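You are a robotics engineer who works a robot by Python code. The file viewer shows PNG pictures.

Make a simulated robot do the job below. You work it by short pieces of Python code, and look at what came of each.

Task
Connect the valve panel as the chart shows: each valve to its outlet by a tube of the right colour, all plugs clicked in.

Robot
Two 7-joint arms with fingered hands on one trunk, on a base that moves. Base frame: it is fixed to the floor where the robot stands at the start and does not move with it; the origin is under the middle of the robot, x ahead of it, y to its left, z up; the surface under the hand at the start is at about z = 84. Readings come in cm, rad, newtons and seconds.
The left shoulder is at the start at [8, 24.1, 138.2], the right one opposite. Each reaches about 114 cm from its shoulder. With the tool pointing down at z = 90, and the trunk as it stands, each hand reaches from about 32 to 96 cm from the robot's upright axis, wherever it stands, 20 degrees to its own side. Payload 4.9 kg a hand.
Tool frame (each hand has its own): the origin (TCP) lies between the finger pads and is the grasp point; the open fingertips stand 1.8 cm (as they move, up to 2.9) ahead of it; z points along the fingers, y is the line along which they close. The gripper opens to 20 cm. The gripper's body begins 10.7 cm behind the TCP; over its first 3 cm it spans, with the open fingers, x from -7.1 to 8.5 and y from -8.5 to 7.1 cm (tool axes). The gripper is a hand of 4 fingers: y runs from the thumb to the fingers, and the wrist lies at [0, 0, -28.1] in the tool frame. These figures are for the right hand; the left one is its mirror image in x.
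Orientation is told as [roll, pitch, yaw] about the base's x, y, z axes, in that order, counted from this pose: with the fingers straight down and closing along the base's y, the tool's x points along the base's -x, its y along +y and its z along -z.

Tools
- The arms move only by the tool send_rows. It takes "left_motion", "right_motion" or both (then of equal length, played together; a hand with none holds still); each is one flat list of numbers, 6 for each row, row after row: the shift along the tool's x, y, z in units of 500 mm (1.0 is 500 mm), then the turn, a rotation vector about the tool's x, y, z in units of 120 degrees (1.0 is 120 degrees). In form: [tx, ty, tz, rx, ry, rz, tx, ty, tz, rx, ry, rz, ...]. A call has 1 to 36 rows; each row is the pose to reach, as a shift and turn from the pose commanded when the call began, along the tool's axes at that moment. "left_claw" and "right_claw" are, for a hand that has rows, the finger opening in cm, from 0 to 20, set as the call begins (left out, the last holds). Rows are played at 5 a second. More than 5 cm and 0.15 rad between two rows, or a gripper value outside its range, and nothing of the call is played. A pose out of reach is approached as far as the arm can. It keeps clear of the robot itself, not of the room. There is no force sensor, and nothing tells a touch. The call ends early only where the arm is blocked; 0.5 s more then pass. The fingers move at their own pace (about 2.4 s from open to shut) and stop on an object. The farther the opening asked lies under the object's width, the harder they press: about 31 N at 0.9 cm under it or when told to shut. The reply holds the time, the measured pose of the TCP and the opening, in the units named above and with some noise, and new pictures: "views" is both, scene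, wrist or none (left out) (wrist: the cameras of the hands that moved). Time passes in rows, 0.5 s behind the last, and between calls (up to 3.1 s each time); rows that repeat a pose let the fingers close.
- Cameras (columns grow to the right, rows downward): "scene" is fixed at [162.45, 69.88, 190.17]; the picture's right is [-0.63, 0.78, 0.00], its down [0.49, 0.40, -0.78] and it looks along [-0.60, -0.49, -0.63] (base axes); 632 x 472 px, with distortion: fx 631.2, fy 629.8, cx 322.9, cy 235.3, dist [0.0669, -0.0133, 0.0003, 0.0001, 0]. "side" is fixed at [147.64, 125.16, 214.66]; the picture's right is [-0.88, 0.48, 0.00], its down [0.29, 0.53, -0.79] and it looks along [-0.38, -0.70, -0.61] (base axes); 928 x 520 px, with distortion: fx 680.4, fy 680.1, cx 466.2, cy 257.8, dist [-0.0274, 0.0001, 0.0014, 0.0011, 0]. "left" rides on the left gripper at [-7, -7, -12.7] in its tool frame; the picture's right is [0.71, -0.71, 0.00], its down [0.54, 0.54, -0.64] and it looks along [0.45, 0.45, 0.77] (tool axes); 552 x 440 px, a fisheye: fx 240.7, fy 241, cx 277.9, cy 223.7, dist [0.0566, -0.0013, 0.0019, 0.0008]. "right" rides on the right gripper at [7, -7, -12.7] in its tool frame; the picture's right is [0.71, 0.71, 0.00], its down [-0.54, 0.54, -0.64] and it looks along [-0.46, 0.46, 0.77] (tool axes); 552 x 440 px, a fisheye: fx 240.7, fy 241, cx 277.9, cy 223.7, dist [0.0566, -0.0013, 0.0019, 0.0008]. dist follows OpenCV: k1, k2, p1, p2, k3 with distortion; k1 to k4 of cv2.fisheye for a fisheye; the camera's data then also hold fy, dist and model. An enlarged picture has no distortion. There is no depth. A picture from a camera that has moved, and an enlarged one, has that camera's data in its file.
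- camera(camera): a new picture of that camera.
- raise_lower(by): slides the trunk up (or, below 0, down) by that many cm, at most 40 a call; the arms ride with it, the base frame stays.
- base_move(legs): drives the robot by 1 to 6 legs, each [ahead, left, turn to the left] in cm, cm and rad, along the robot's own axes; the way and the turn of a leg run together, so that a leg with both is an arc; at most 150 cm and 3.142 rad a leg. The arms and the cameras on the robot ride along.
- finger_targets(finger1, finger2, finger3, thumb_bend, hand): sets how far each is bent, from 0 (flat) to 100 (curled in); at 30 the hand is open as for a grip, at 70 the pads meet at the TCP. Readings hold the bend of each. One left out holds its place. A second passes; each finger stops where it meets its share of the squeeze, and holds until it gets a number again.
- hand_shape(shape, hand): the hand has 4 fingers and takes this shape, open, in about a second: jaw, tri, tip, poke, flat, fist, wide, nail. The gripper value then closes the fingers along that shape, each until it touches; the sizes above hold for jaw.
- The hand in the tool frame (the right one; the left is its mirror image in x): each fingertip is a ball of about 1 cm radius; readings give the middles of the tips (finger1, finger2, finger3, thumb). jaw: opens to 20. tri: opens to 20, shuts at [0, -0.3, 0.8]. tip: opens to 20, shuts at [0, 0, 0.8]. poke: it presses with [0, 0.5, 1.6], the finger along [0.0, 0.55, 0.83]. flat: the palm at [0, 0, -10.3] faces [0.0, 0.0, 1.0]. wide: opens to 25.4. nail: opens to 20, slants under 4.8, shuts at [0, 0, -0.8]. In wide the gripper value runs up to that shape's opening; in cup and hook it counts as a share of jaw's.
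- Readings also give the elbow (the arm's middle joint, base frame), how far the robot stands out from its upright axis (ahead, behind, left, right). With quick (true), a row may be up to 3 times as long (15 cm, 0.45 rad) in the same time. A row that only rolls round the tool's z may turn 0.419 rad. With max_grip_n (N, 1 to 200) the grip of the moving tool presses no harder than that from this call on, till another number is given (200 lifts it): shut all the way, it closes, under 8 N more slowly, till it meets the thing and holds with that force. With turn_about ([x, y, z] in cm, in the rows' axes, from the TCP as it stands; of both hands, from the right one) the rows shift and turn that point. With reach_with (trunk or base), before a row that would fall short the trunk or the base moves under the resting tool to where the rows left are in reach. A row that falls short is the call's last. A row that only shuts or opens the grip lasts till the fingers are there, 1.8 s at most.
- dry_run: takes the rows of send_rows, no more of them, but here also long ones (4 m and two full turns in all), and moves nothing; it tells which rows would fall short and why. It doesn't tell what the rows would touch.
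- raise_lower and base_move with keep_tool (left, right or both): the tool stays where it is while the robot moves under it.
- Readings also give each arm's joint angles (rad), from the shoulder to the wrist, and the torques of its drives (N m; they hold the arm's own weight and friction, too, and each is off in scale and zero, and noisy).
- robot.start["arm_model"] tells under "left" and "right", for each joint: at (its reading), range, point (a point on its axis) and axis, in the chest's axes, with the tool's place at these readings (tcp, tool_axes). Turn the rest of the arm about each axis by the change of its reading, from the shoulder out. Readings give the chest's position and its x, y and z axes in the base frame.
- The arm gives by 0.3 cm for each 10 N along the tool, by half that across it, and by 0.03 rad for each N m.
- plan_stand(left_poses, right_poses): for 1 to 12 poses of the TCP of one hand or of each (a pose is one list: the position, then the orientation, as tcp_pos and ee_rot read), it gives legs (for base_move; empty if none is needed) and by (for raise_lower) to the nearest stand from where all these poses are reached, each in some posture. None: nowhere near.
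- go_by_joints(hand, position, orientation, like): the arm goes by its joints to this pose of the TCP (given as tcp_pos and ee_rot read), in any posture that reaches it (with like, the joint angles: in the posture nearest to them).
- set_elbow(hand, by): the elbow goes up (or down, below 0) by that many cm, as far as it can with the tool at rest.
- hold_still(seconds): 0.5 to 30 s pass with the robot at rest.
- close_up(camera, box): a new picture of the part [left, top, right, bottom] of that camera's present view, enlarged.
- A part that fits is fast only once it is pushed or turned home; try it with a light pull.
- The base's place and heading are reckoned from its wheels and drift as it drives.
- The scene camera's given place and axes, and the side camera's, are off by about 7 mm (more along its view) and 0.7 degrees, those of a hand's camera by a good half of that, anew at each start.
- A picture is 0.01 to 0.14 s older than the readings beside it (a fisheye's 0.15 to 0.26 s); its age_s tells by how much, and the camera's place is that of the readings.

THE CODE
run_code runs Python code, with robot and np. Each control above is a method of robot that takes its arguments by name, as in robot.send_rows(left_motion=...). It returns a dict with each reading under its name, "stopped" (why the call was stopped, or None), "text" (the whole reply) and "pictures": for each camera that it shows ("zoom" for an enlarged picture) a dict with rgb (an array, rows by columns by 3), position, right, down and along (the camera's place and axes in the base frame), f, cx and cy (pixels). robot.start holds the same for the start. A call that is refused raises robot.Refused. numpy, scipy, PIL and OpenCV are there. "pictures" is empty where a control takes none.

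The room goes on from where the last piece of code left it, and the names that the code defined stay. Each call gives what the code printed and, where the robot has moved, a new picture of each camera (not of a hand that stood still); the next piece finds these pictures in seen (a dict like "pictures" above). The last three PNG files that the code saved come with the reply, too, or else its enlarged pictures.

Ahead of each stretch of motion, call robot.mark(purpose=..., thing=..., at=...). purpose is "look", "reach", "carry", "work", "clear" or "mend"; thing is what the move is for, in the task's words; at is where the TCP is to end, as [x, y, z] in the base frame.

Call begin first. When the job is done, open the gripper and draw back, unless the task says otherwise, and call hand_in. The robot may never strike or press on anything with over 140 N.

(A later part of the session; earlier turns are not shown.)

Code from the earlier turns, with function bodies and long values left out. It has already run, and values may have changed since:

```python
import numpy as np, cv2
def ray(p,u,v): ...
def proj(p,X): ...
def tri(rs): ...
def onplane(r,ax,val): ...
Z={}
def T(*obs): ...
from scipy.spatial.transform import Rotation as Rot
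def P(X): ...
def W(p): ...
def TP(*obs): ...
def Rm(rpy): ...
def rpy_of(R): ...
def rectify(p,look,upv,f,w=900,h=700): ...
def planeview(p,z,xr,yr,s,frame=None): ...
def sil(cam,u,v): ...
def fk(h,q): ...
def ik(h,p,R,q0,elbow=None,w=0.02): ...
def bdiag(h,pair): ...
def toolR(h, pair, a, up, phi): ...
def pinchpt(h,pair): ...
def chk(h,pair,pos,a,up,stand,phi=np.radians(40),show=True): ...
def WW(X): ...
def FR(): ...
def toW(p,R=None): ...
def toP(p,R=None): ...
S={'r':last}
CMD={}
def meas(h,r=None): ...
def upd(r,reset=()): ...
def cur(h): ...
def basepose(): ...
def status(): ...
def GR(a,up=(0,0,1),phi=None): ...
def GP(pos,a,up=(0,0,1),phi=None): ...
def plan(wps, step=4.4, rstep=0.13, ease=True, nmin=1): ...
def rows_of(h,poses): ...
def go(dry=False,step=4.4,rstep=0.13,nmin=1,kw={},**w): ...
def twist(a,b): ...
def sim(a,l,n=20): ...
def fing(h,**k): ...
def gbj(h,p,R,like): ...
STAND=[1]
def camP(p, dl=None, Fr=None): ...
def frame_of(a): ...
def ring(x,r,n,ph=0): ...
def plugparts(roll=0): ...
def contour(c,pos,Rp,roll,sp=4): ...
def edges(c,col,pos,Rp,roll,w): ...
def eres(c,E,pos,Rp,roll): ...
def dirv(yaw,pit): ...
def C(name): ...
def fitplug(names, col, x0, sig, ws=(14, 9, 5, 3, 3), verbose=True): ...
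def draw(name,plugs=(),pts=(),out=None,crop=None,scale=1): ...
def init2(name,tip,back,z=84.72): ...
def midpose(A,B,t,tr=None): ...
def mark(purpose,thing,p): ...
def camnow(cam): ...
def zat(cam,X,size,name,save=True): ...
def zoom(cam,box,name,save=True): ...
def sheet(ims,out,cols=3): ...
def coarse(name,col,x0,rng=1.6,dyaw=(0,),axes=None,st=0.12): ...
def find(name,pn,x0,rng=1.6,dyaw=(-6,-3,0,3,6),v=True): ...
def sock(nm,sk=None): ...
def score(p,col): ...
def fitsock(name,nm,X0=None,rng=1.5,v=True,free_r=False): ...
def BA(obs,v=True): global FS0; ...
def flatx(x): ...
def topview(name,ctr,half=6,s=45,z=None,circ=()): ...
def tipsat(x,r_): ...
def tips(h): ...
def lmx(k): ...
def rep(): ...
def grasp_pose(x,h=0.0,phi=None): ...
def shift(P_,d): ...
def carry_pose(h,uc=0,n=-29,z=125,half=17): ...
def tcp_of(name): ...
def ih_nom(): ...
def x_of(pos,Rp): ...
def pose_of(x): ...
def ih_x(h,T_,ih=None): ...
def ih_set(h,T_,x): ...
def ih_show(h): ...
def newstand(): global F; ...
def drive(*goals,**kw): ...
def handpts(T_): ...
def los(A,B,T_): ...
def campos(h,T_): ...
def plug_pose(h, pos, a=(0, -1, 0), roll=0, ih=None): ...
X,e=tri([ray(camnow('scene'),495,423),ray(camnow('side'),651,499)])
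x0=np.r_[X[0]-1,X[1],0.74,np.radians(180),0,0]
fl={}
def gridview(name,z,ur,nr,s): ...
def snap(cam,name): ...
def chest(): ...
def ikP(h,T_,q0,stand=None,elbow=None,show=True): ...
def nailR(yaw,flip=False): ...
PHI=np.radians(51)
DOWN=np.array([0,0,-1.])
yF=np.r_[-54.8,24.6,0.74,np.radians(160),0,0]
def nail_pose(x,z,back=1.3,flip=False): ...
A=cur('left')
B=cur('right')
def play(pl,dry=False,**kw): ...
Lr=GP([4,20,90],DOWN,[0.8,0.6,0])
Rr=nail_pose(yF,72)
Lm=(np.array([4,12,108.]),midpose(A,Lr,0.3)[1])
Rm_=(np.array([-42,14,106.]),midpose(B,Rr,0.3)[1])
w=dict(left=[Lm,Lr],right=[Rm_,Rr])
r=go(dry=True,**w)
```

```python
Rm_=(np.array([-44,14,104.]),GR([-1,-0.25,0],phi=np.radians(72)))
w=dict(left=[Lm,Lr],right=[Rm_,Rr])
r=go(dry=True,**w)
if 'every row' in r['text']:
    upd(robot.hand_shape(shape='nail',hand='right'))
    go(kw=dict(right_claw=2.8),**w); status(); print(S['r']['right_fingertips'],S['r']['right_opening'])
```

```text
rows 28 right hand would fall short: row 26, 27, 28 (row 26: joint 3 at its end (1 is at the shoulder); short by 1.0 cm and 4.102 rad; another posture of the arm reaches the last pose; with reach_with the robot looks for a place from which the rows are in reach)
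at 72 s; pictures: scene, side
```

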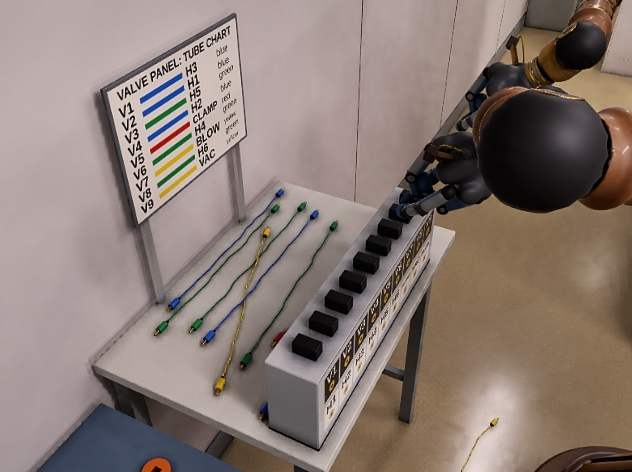

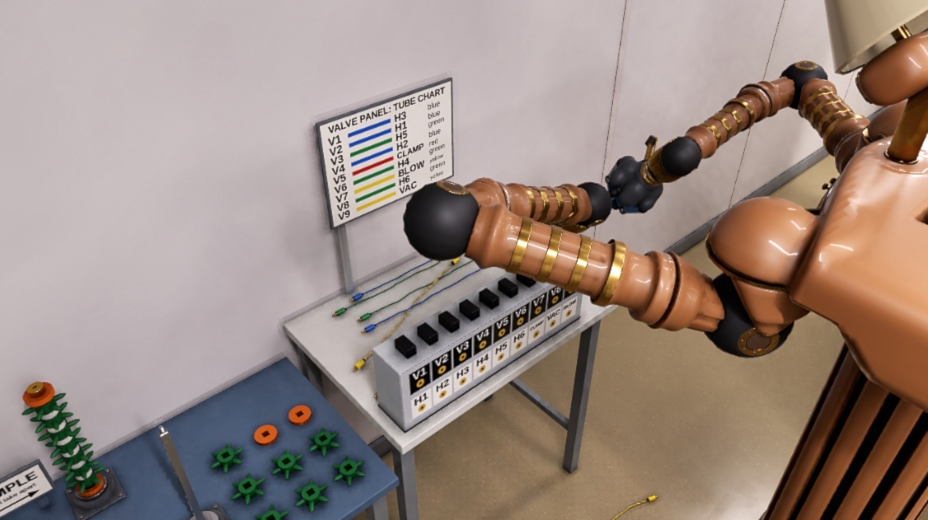

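```python
def rows_of(h,poses):
    p0,R_=cur(h); o=[]; prev=np.zeros(3)
    for p,R in poses:
        v=Rot.from_matrix(R_.T@R).as_rotvec(); n=np.linalg.norm(v)
        if n>1e-6:
            v2=v*(1-2*np.pi/n)
            if np.linalg.norm(v2-prev)<np.linalg.norm(v-prev): v=v2
        prev=v; o+=list(R_.T@(p-p0)/50)+list(v/np.radians(120))
    return [float(x) for x in o]
def ok(r): return 'every row' in r['text']
r=go(dry=True,**w)
if ok(r):
    upd(robot.hand_shape(shape='nail',hand='right'))
    go(kw=dict(right_claw=2.8),**w); status(); print(S['r']['right_fingertips'],S['r']['right_opening'])
```

```text
rows 28 every row is in reach
t 78.7 base [-13.7   67.61] -89.9 chest z 150.27
left tcp [ 4.6  20.09 90.49] err [ 0.1  -0.28 -0.01] [-0.19  0.06 -0.23] elbow [ 47.29  62.46 124.54] q [ 1.72  1.02 -2.43  2.08  0.94 -0.38 -0.39] bend [71.0, 100.0, 71.0, 88.0]
right tcp [-53.56  24.22  72.11] err [0.02 0.07 0.11] [ 0.16 -0.24 -0.24] elbow [-67.85  59.44 117.11] q [ 1.67  0.8  -2.2   1.69  0.66 -1.23  0.81] bend [0.0, 71.0, 0.0, 59.0]
[[14.4, 0.05, -1.12], [-0.02, 2.35, -0.73], [-14.31, 0.02, -1.14], [-0.01, -2.32, -0.84]] 2.74
at 79 s; pictures: scene, right, left, side
```

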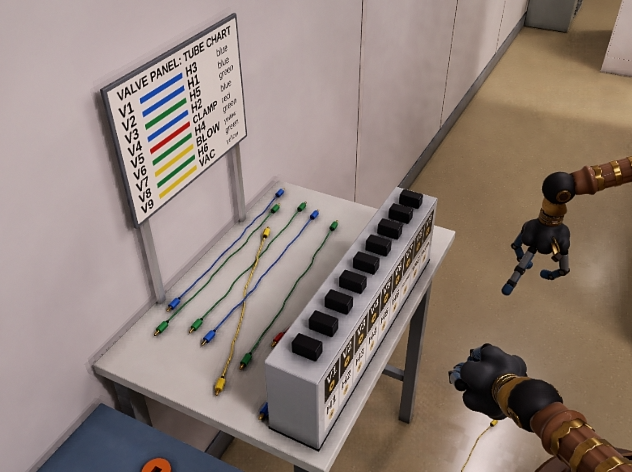

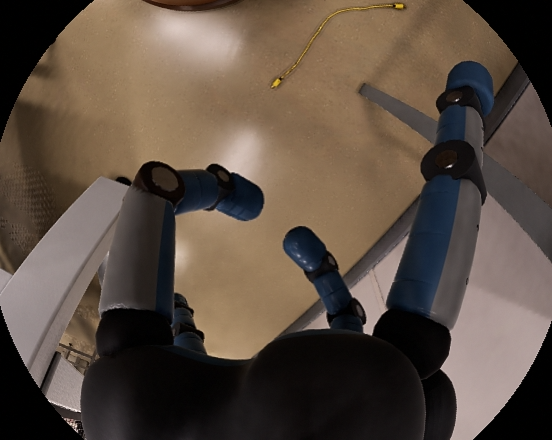

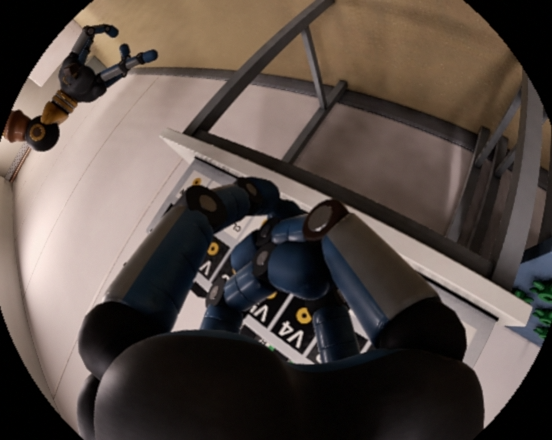

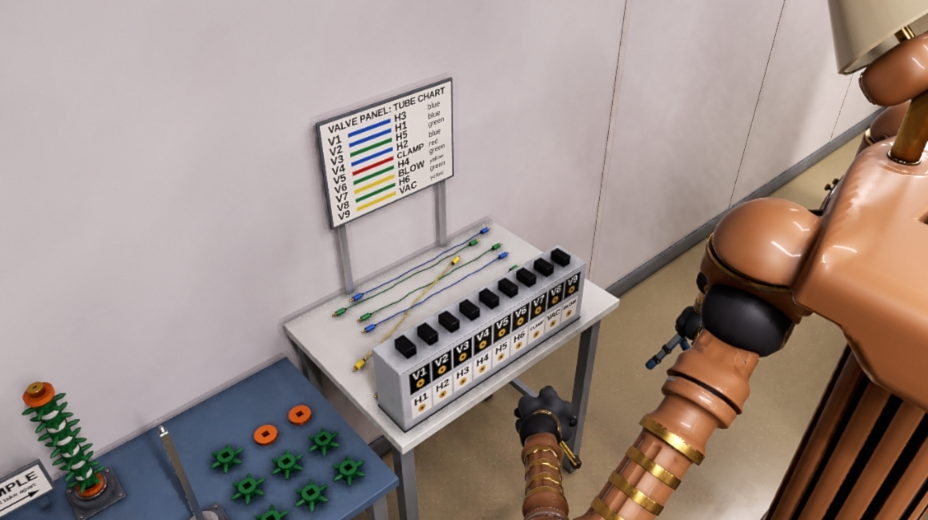

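```python
zoom('left',[250,270,350,370],'d1',0); zoom('left',[150,160,260,270],'d2',0)
for n,ks in [('d1',['V4','V3','V5']),('d2',['H7','H6','V7','V6'])]:
    for k in ks: fitsock(n,k,rng=2.0)
sheet([draw(n,pts=[sock(a+str(i)) for a in 'VH' for i in range(1,10)]) for n in ['d1','d2']],'a')
def trunk(by,**kw): 
    r=robot.raise_lower(by=float(by),**kw); upd(r,('left','right')); return r
trunk(-40); trunk(-8); status()
```

```text
d1 V4 [0.28 0.   0.27] r 1.092 45
d1 V3 not found
d1 V5 [0.39 0.   0.26] r 1.100 17
d2 H7 not found
d2 H6 not found
d2 V7 [0.6  0.   0.24] r 1.096 46
d2 V6 not found
t 85.8 base [-13.7   67.61] -89.9 chest z 102.24
left tcp [ 4.66 20.34 42.62] err [0. 0. 0.] [0. 0. 0.] elbow [47.18 62.29 76.33] q [ 1.72  1.03 -2.43  2.08  0.94 -0.38 -0.39] bend [71.0, 100.0, 71.0, 88.0]
right tcp [-53.53  24.28  24.23] err [0. 0. 0.] [0. 0. 0.] elbow [-68.2   59.28  69.2 ] q [ 1.67  0.8  -2.2   1.69  0.66 -1.23  0.81] bend [0.0, 71.0, 0.0, 59.0]
at 86 s; pictures: scene, right, left, side, a.png
```

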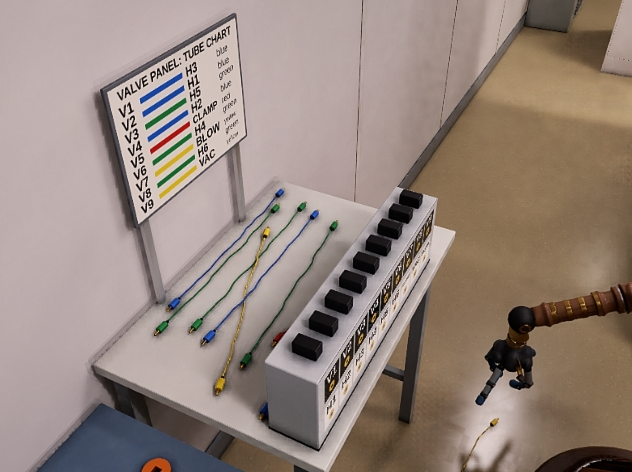

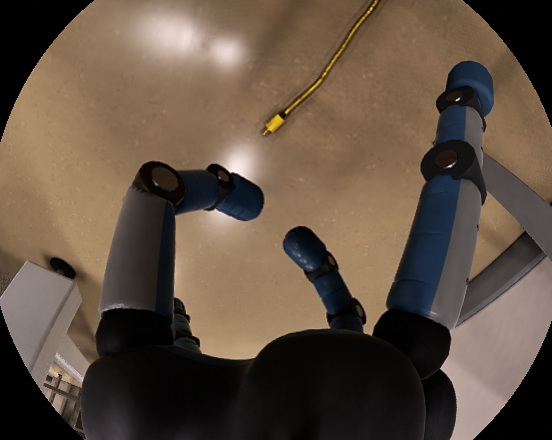

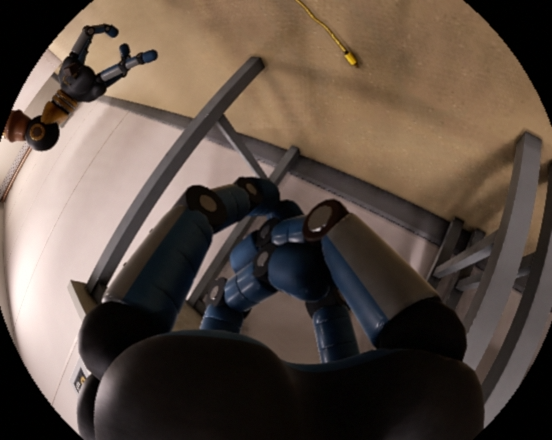

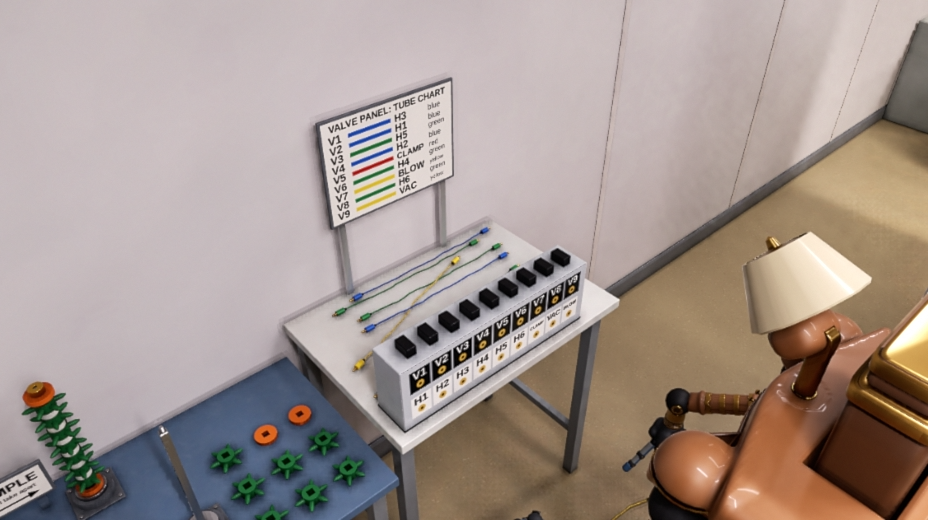

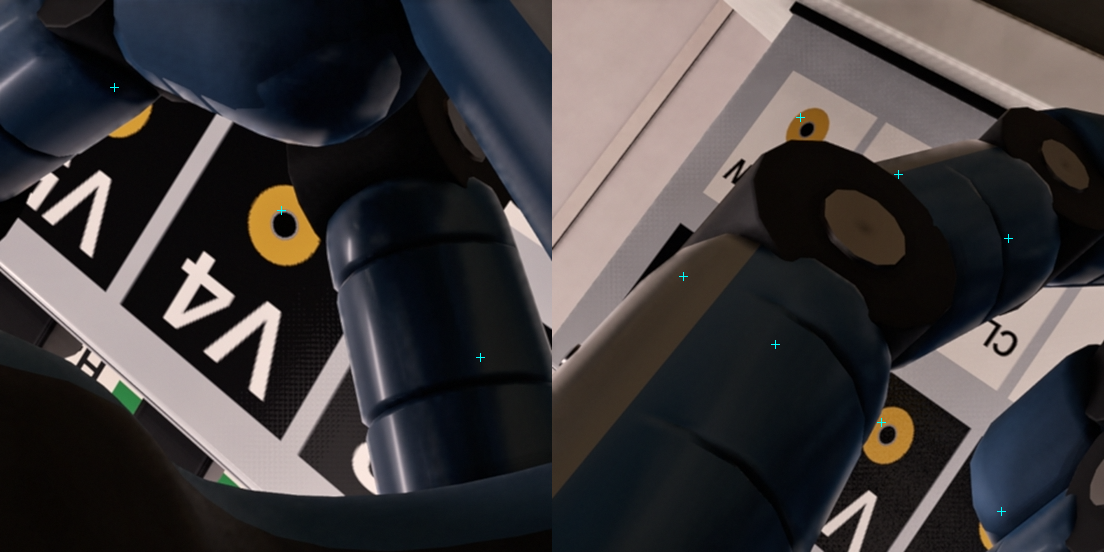

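```python
zat('right',yF[:3],92,'e1',0); yF=find('e1','yF',yF,rng=2.0)
go(right=[nail_pose(yF,2.6)],step=3.5); status()
```

```text
yF ['e1'] y [-54.84  24.75   0.74] yaw 159.2 pitch -0.0 roll -0 ['80/94']
t 88.6 base [-13.7   67.61] -89.9 chest z 102.24
left tcp [ 4.66 20.34 42.57] err [ 0.    0.   -0.05] [-0.01  0.21  0.11] elbow [47.18 62.29 76.33] q [ 1.72  1.03 -2.43  2.08  0.94 -0.38 -0.39] bend [71.0, 100.0, 71.0, 88.0]
right tcp [-53.88  24.09   2.49] err [-0.26 -0.2  -0.11] [0.12 0.32 0.25] elbow [-55.89  50.85  62.47] q [ 1.3   0.5  -1.97  0.86  0.68 -0.78  0.55] bend [0.0, 71.0, 0.0, 59.0]
at 89 s; pictures: scene, right, side, 149_zoom.png
```

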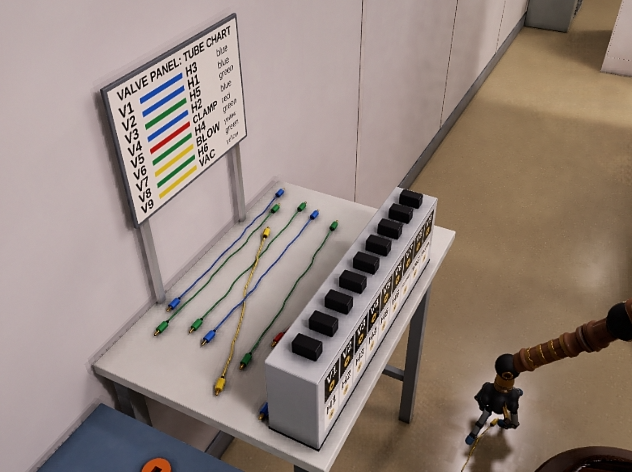

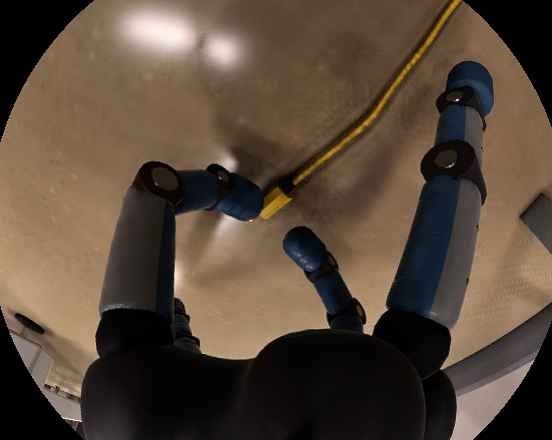

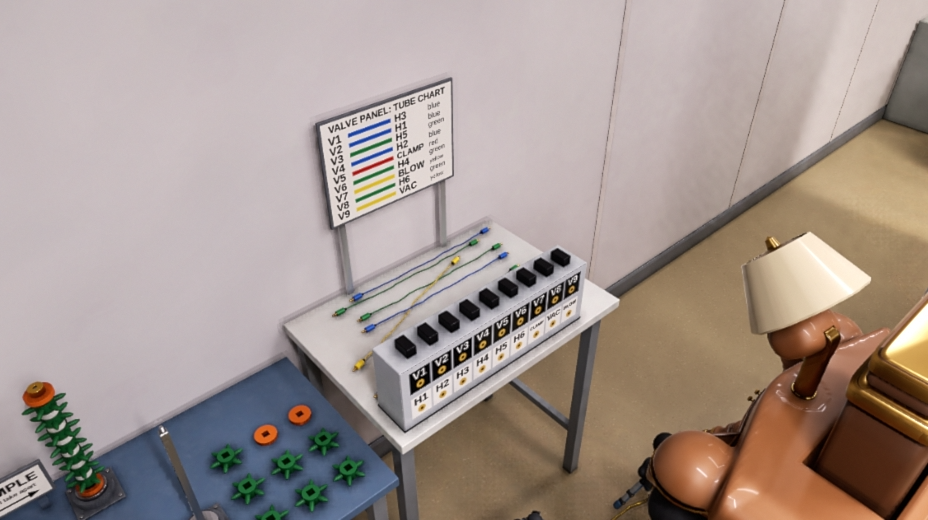

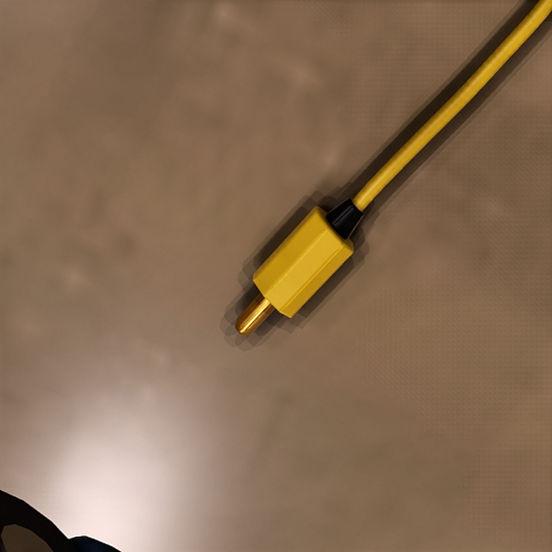

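```python
zat('right',yF[:3],92,'e2',0); yF2=find('e2','yF',yF,rng=1.0,dyaw=(-3,0,3))
x=fitplug(['e1','e2'],'y',yF2,[1,1,1,.2,.005,.01],ws=(9,5,3,3))
zat('scene',yF[:3]+[0,0,2],50,'e3',0)
sheet([draw('e1',[yF]),draw('e2',[yF2]),Z['e3']['rgb']],'a')
```

```text
yF ['e2'] y [-54.92  24.66   0.74] yaw 160.1 pitch -0.0 roll -0 ['108/188']
['e1', 'e2'] y [-54.77  24.77   1.02] yaw 159.2 pitch -0.1 roll -0 ['83/94', '95/191']
at 89 s; pictures: a.png
```

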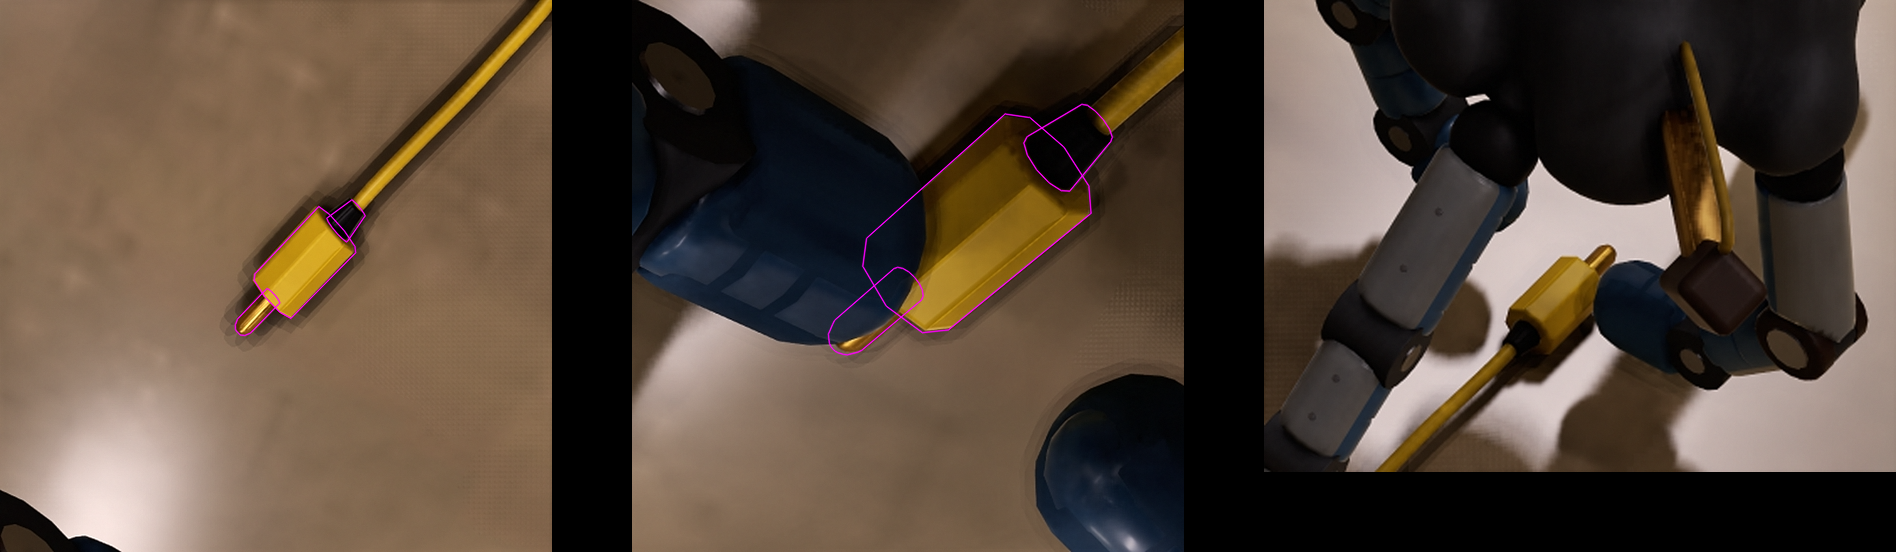

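```python
yF=np.r_[-54.87,24.7,0.74,np.radians(159.5),0,0]
def repR():
    p,R=toP(*meas('right')); t=tips('right'); print('tcp',p,'err',p-cur('right')[0],'tips z',t[:,2],np.array(S['r']['right_fingertips'])[[1,3]].ravel(),'open',S['r']['right_opening'],'tq',np.array(S['r']['right_joint torques']))
for z in (0.55,0.3):
    go(right=[nail_pose(yF,z)],step=1.0,nmin=2); repR()
```

```text
tcp [-53.75  24.28   0.45] err [-0.1   0.03 -0.1 ] tips z [1.51 1.18 1.86 1.29] [-0.02  2.35 -0.73 -0.01 -2.32 -0.84] open 2.74 tq [-0.98 16.5   3.9   5.02 -0.06  0.11  0.  ]
tcp [-53.85  24.28   0.19] err [-0.2   0.03 -0.11] tips z [1.25 0.92 1.6  1.03] [-0.02  2.35 -0.73 -0.01 -2.32 -0.84] open 2.74 tq [-1.4  16.88  4.08  4.64 -0.07  0.18  0.04]
at 91 s; pictures: scene, right, side
```

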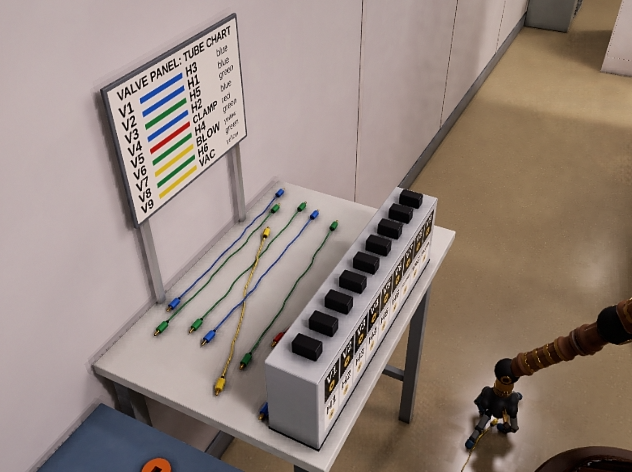

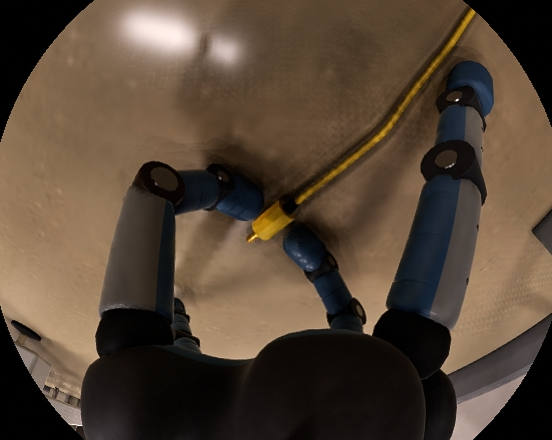

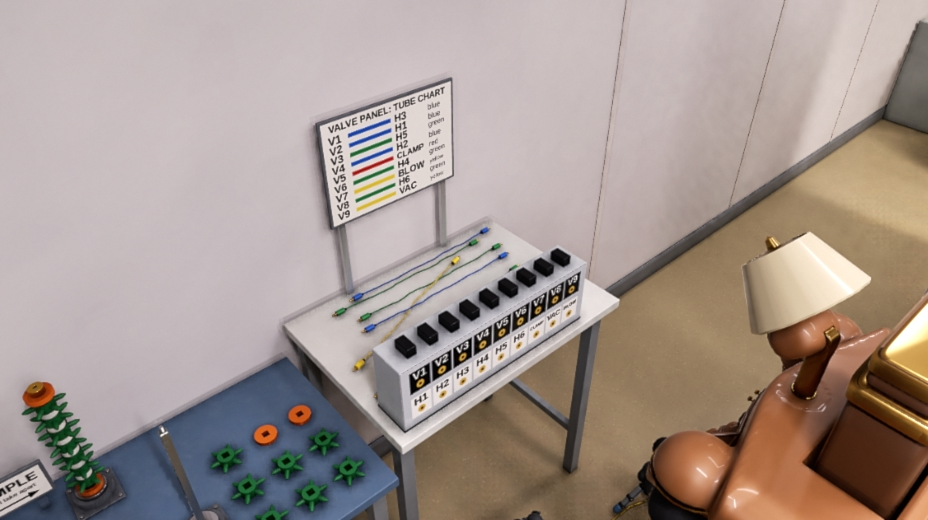

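```python
go(right=[nail_pose(yF,0.1)],step=1.0,nmin=2); repR()
zat('right',yF[:3],92,'e2',0); zat('scene',yF[:3]+[0,0,1],50,'e3',0); sheet([draw('e2',[yF]),Z['e3']['rgb']],'a')
```

```text
tcp [-53.71  24.06   0.09] err [-0.06 -0.18 -0.01] tips z [1.12 0.82 1.53 0.93] [-0.02  2.35 -0.73 -0.01 -2.32 -0.84] open 2.82 tq [-0.78 15.26  3.48  4.26 -0.08  0.13  0.06]
at 91 s; pictures: scene, side, a.png
```

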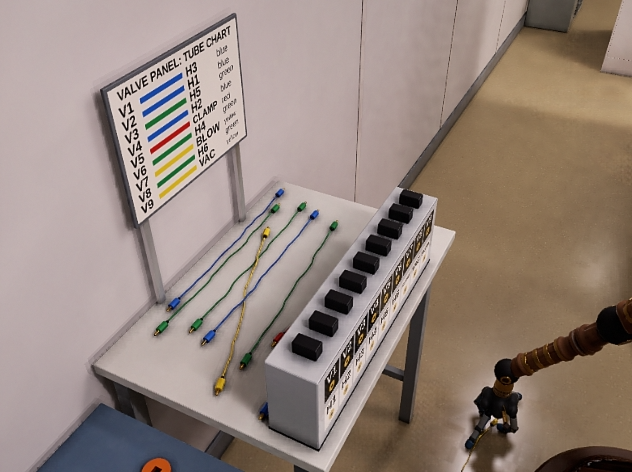

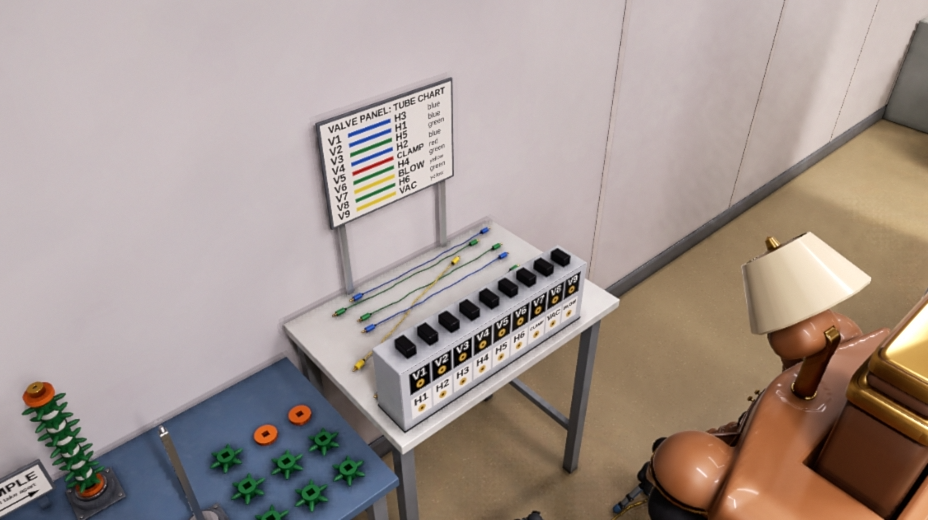

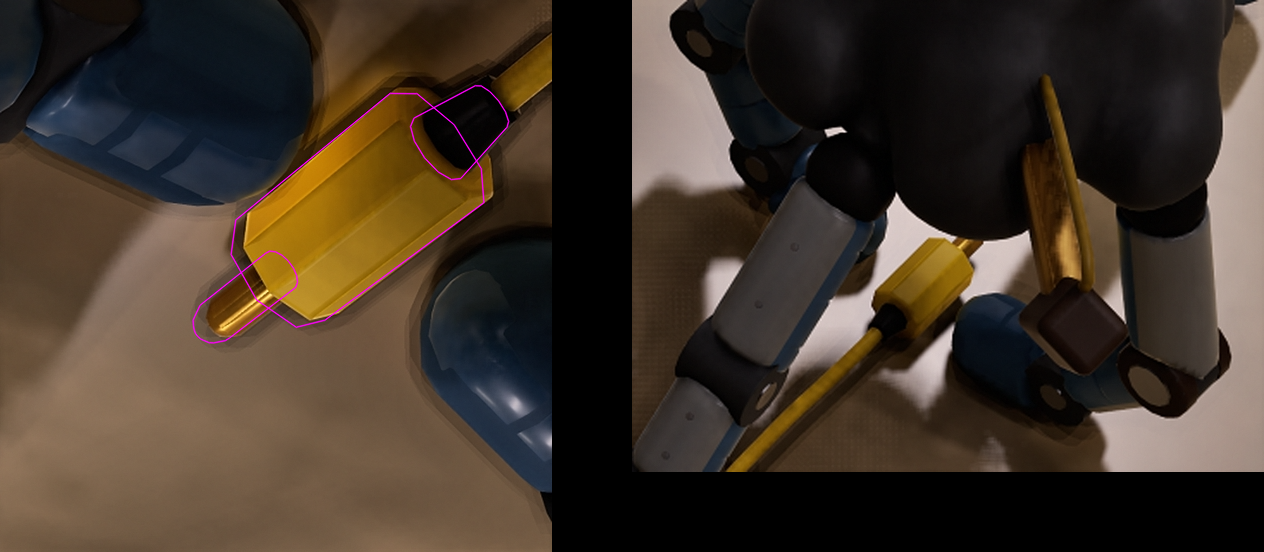

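```python
T0=cur('right')
play({'right':[T0]},right_claw=0,max_grip_n=5); repR()
play({'right':[shift(T0,[0,0,0.8*i]) for i in range(1,6)]}); repR()
zat('right',yF[:3]+[0,0,4],92,'e2',0); zat('scene',yF[:3]+[0,0,4],50,'e3',0); sheet([Z['e2']['rgb'],Z['e3']['rgb']],'a')
```

```text
tcp [-53.69  24.06   0.06] err [-0.04 -0.18 -0.04] tips z [1.04 0.89 1.5  0.89] [ 0.02  1.78 -0.83  0.02 -1.65 -0.83] open 1.57 tq [-1.21 15.46  3.73  4.   -0.08  0.1   0.04]
tcp [-53.65  24.28   4.04] err [ 0.01  0.04 -0.06] tips z [3.79 4.95 3.79 4.9 ] [-0.06  1.5  -0.91  0.04 -1.62 -0.86] open 1.42 tq [-1.79 16.34  5.49  6.09  0.02  0.01 -0.03]
at 94 s; pictures: scene, right, side, a.png
```

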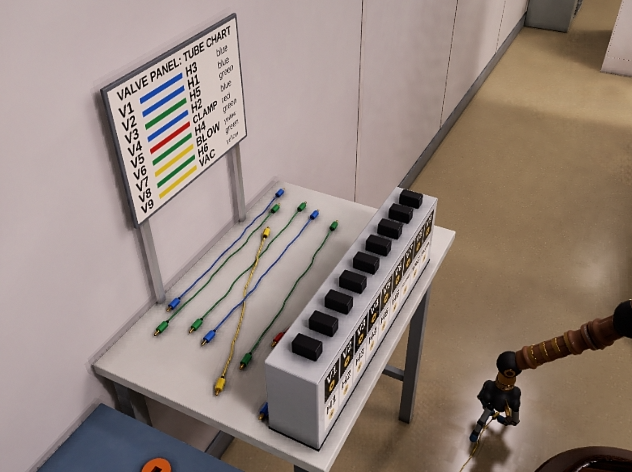

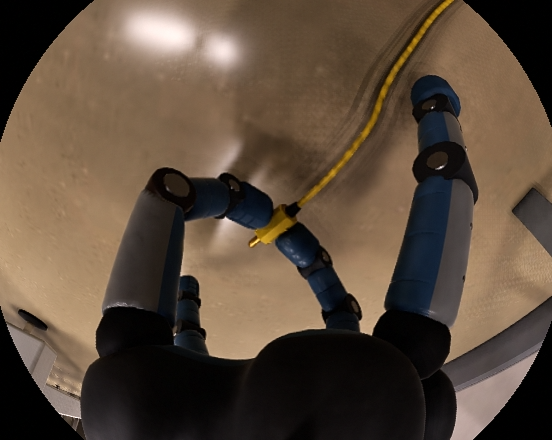

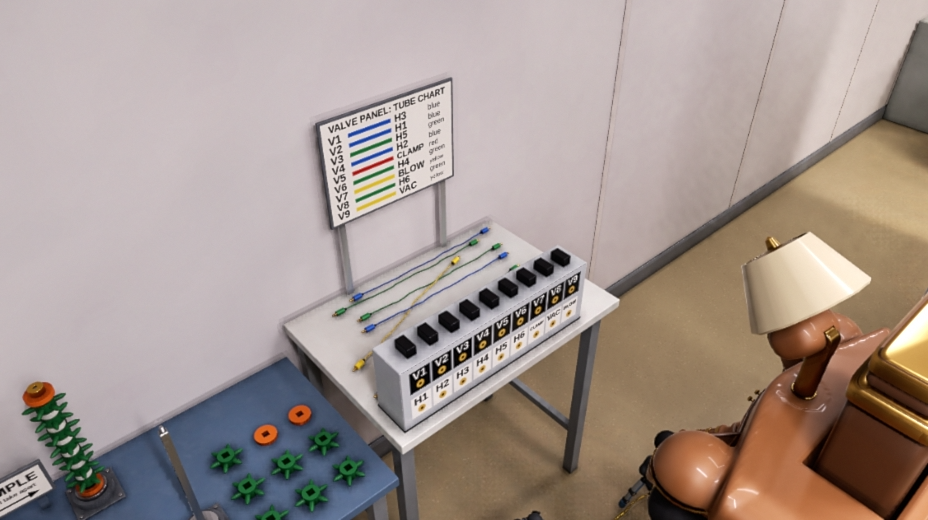

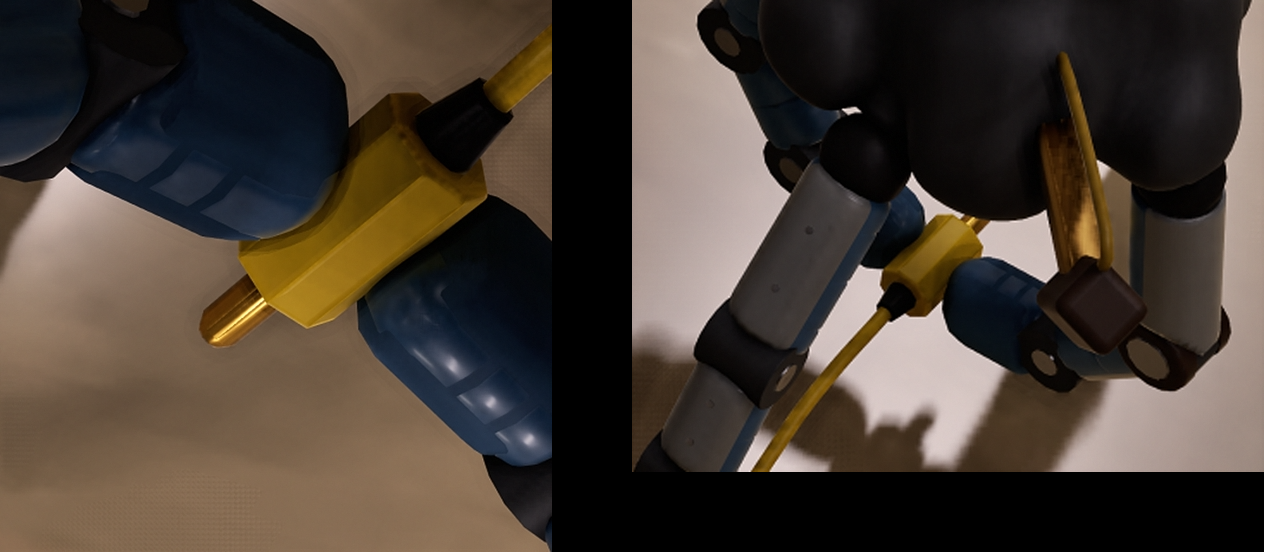

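```python
print(S['r']['right_fingertips'],S['r']['right_bend'])
r=upd(robot.hold_still(seconds=0.5)); print(r['right_fingertips'],r['right_bend'],r['right_opening'])
snap('left','g4'); print(onplane(ray(C('g4'),350,58),2,0.7))
```

```text
[[12.54, 0.01, 0.17], [-0.06, 1.5, -0.91], [-12.23, 0.07, 0.32], [0.04, -1.62, -0.86]] [19.0, 73.0, 22.0, 62.0]
[[12.02, -0.02, 0.38], [-0.06, 1.5, -0.91], [-12.23, 0.07, 0.32], [0.04, -1.62, -0.86]] [23.0, 73.0, 22.0, 62.0] 1.42
[-11.21   1.57   0.7 ]
at 94 s; pictures: scene, side
```

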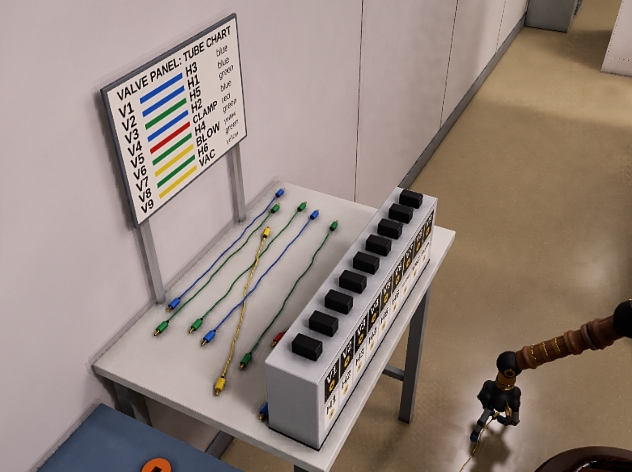

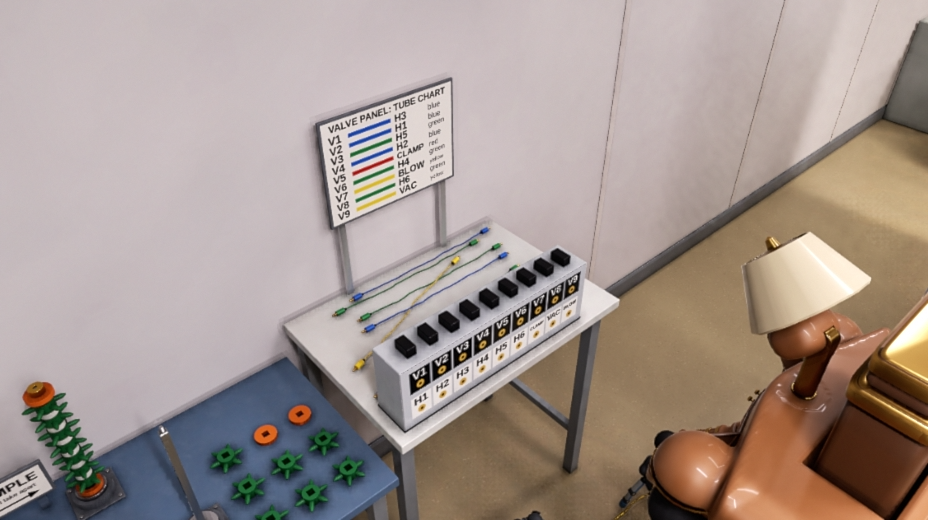

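```python
trunk(28)
def holdR(zdir,pin):
    z=np.array(zdir,float);z/=np.linalg.norm(z); x=-np.array(pin,float); x-=z*(x@z); x/=np.linalg.norm(x); return np.stack([x,np.cross(z,x),z],1)
def shaped(pl,n=7):
    # moving average over one swing period: leaves no swing behind
    out={}
    for h,ps in pl.items():
        full=[cur(h)]*(n-1)+list(ps)+[ps[-1]]*(n-1); P_=np.array([p for p,_ in full]); q=Rot.from_matrix(np.array([R for _,R in full])).as_quat()
        for i in range(1,len(q)):
            if q[i]@q[i-1]<0:q[i]*=-1
        out[h]=[(P_[i:i+n].mean(0),Rot.from_quat(q[i:i+n].mean(0)).as_matrix()) for i in range(len(full)-n+1)]
    return out
B=cur('right'); print(B[0])
Rtop=holdR([0.75,-0.66,-0.1],[-0.66,-0.75,0.2])
w1=dict(right=[(np.array([-32,21,47.]),B[1]),(np.array([-30,18,58.]),B[1]),(np.array([-30,16,95.]),holdR([0.2,-0.6,-0.75],[-1,-0.2,0])),(np.array([-30,15,140.]),Rtop)])
pl=shaped(plan(w1,ease=False)); r=play(pl,dry=True)
```

```text
[-53.53  24.27  31.94]
rows 34 right hand would fall short: row 20, 21, 22, 23, 24, 25, 26, 27, 28, 29, 30, 31, 32, 33, 34 (row 20: joint 4 at its end (1 is at the shoulder); short by 1.6 cm and 0.052 rad; the last pose is in reach with the trunk moved by -5.0 cm; with reach_with the robot
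at 99 s; pictures: scene, right, left, side
```

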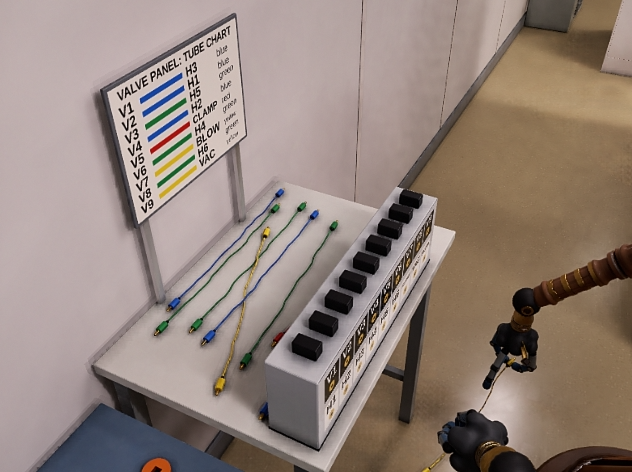

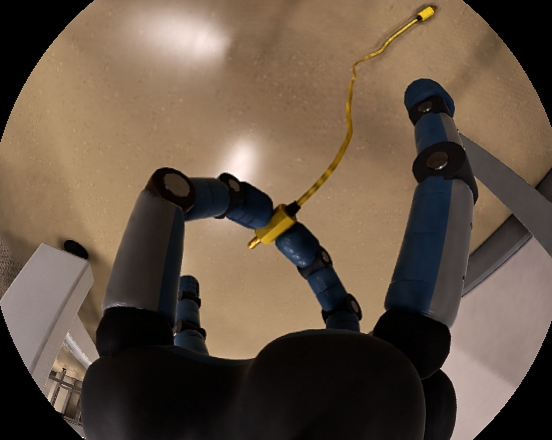

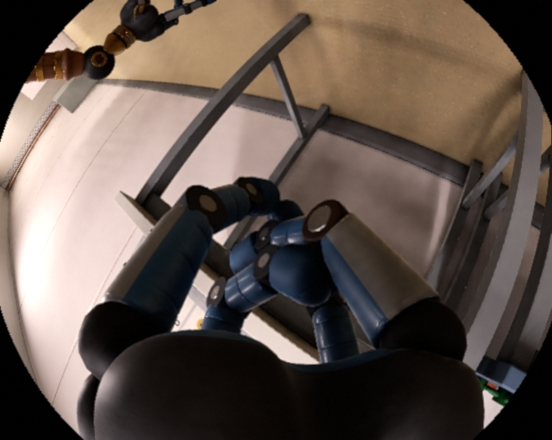

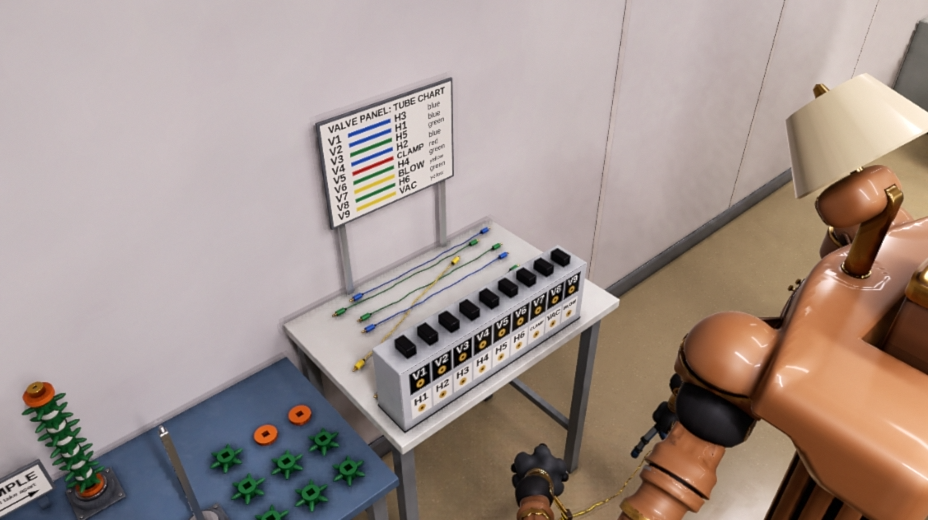

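```python
fing('left',finger1=58,finger3=58)
L0=cur('left'); Lr=GP([-9,25,60],DOWN,[0.8,0.6,0])
w1=dict(right=[(np.array([-33,20,47.]),B[1]),(np.array([-30,19,58.]),B[1]),(np.array([-30,19,102.]),B[1])],left=[midpose(L0,Lr,0.1),midpose(L0,Lr,0.3),Lr])
pl=shaped(plan(w1,ease=False)); r=play(pl,dry=True)
if ok(r): play(pl); status()
```

```text
rows 25 left hand would fall short: row 16, 17, 18, 19, 20, 21, 22, 23, 24, 25 (row 16: joint 3 at its end (1 is at the shoulder); short by 0.5 cm and 0.0 rad; another posture of the arm reaches the last pose; with reach_with the robot looks for a place from which the
at 106 s; pictures: scene, left, side
```

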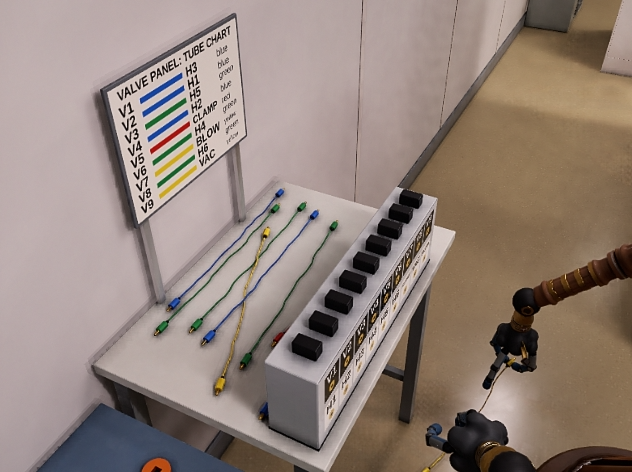

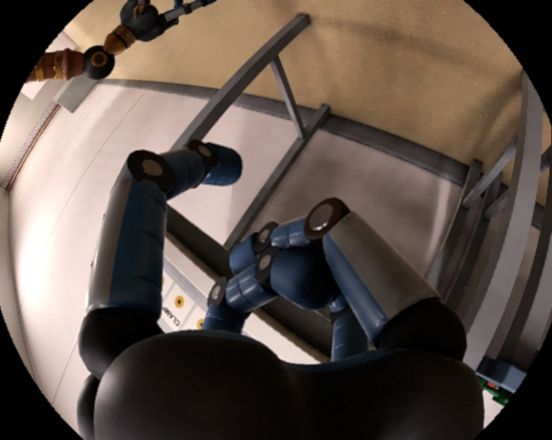

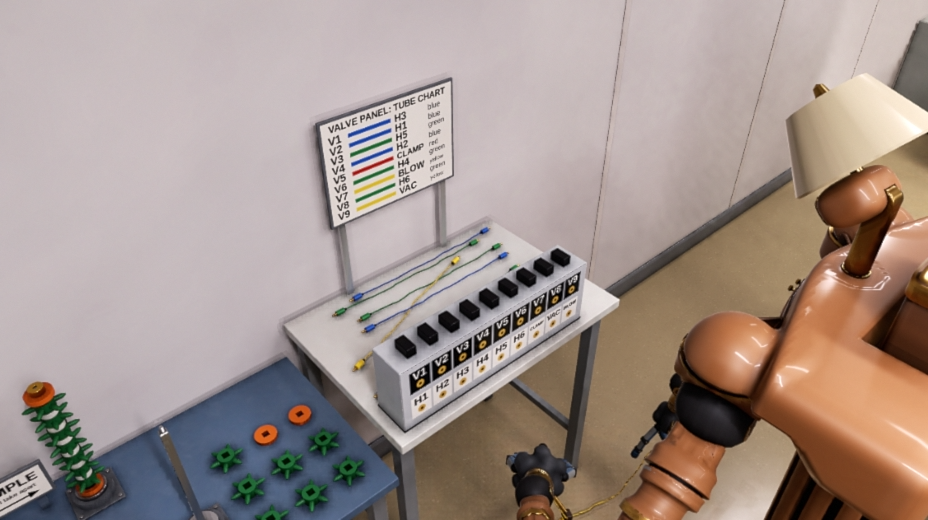

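```python
upd(robot.set_elbow(hand='left',by=-12)); status(); print(S['r']['right_fingertips'])
pl=shaped(plan(w1,ease=False)); r=play(pl,dry=True)
if ok(r): play(pl); status()
```

```text
t 111.3 base [-13.7   67.61] -89.9 chest z 130.2
left tcp [ 4.62 20.41 70.54] err [ 0.09 -0.02  0.  ] [-0.03  0.33  0.17] elbow [ 43.67  66.7  101.01] q [ 1.86  0.92 -2.41  2.08  1.04 -0.52 -0.6 ] bend [57.0, 100.0, 57.0, 89.0]
right tcp [-53.58  24.33  31.99] err [-0.06  0.06  0.05] [ 0.07 -0.15 -0.  ] elbow [-57.63  52.17  90.78] q [ 1.37  0.53 -2.04  0.95  0.67 -0.81  0.59] bend [23.0, 73.0, 22.0, 62.0]
[[12.02, -0.02, 0.38], [-0.06, 1.5, -0.91], [-12.23, 0.07, 0.32], [0.04, -1.62, -0.86]]
rows 25 left hand would fall short: row 16, 17, 18, 19, 20, 21, 22, 23, 24, 25 (row 16: joint 3 at its end (1 is at the shoulder); short by 0.5 cm and 0.0 rad; another posture of the arm reaches the last pose; with reach_with the robot looks for a place from which the
at 112 s; pictures: scene, side
```

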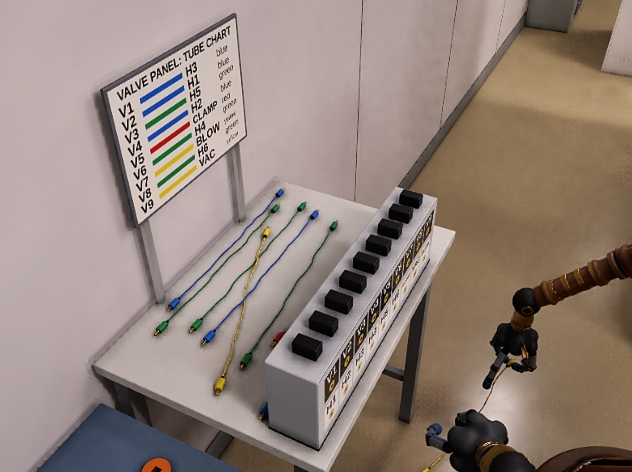

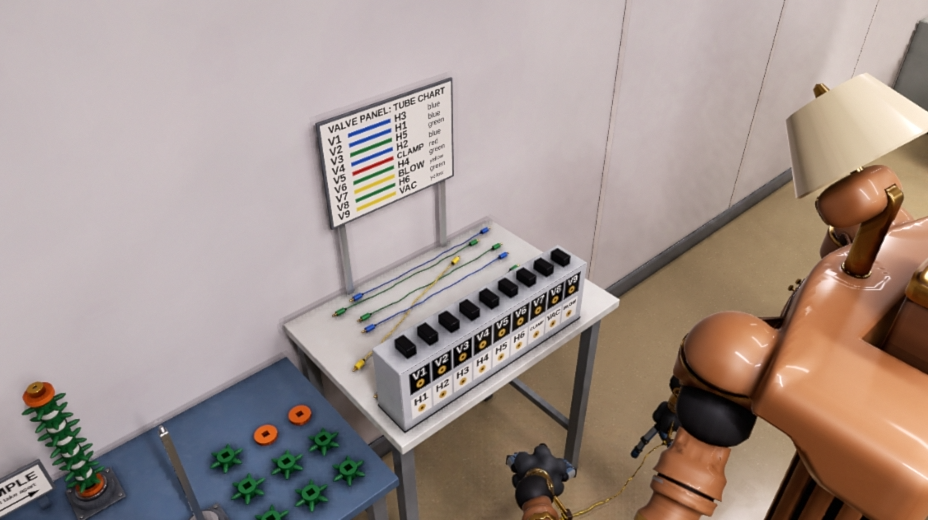

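```python
L0=cur('left'); Lr=GP([-8,15,59],DOWN,[1,0.1,0])
w1=dict(right=[(np.array([-33,20,47.]),B[1]),(np.array([-30,19,58.]),B[1]),(np.array([-30,19,102.]),B[1])],left=[midpose(L0,Lr,0.1),midpose(L0,Lr,0.3),Lr])
pl=shaped(plan(w1,ease=False)); r=play(pl,dry=True)
if ok(r): play(pl); status()
```

```text
rows 25 every row is in reach
t 122.3 base [-13.7   67.61] -89.9 chest z 130.17
left tcp [-7.39 15.12 59.43] err [-0.    0.06 -0.07] [0.22 0.13 0.16] elbow [38.61 43.58 99.03] q [ 1.15  0.85 -2.19  1.53  1.81 -0.57 -1.41] bend [57.0, 100.0, 57.0, 89.0]
right tcp [-29.98  19.17 102.06] err [0.02 0.17 0.06] [-0.04 -0.11 -0.  ] elbow [-69.96  29.06 124.53] q [ 0.9   1.44 -1.5   2.35  1.52 -1.72  1.79] bend [23.0, 73.0, 23.0, 62.0]
at 123 s; pictures: scene, right, left, side
```

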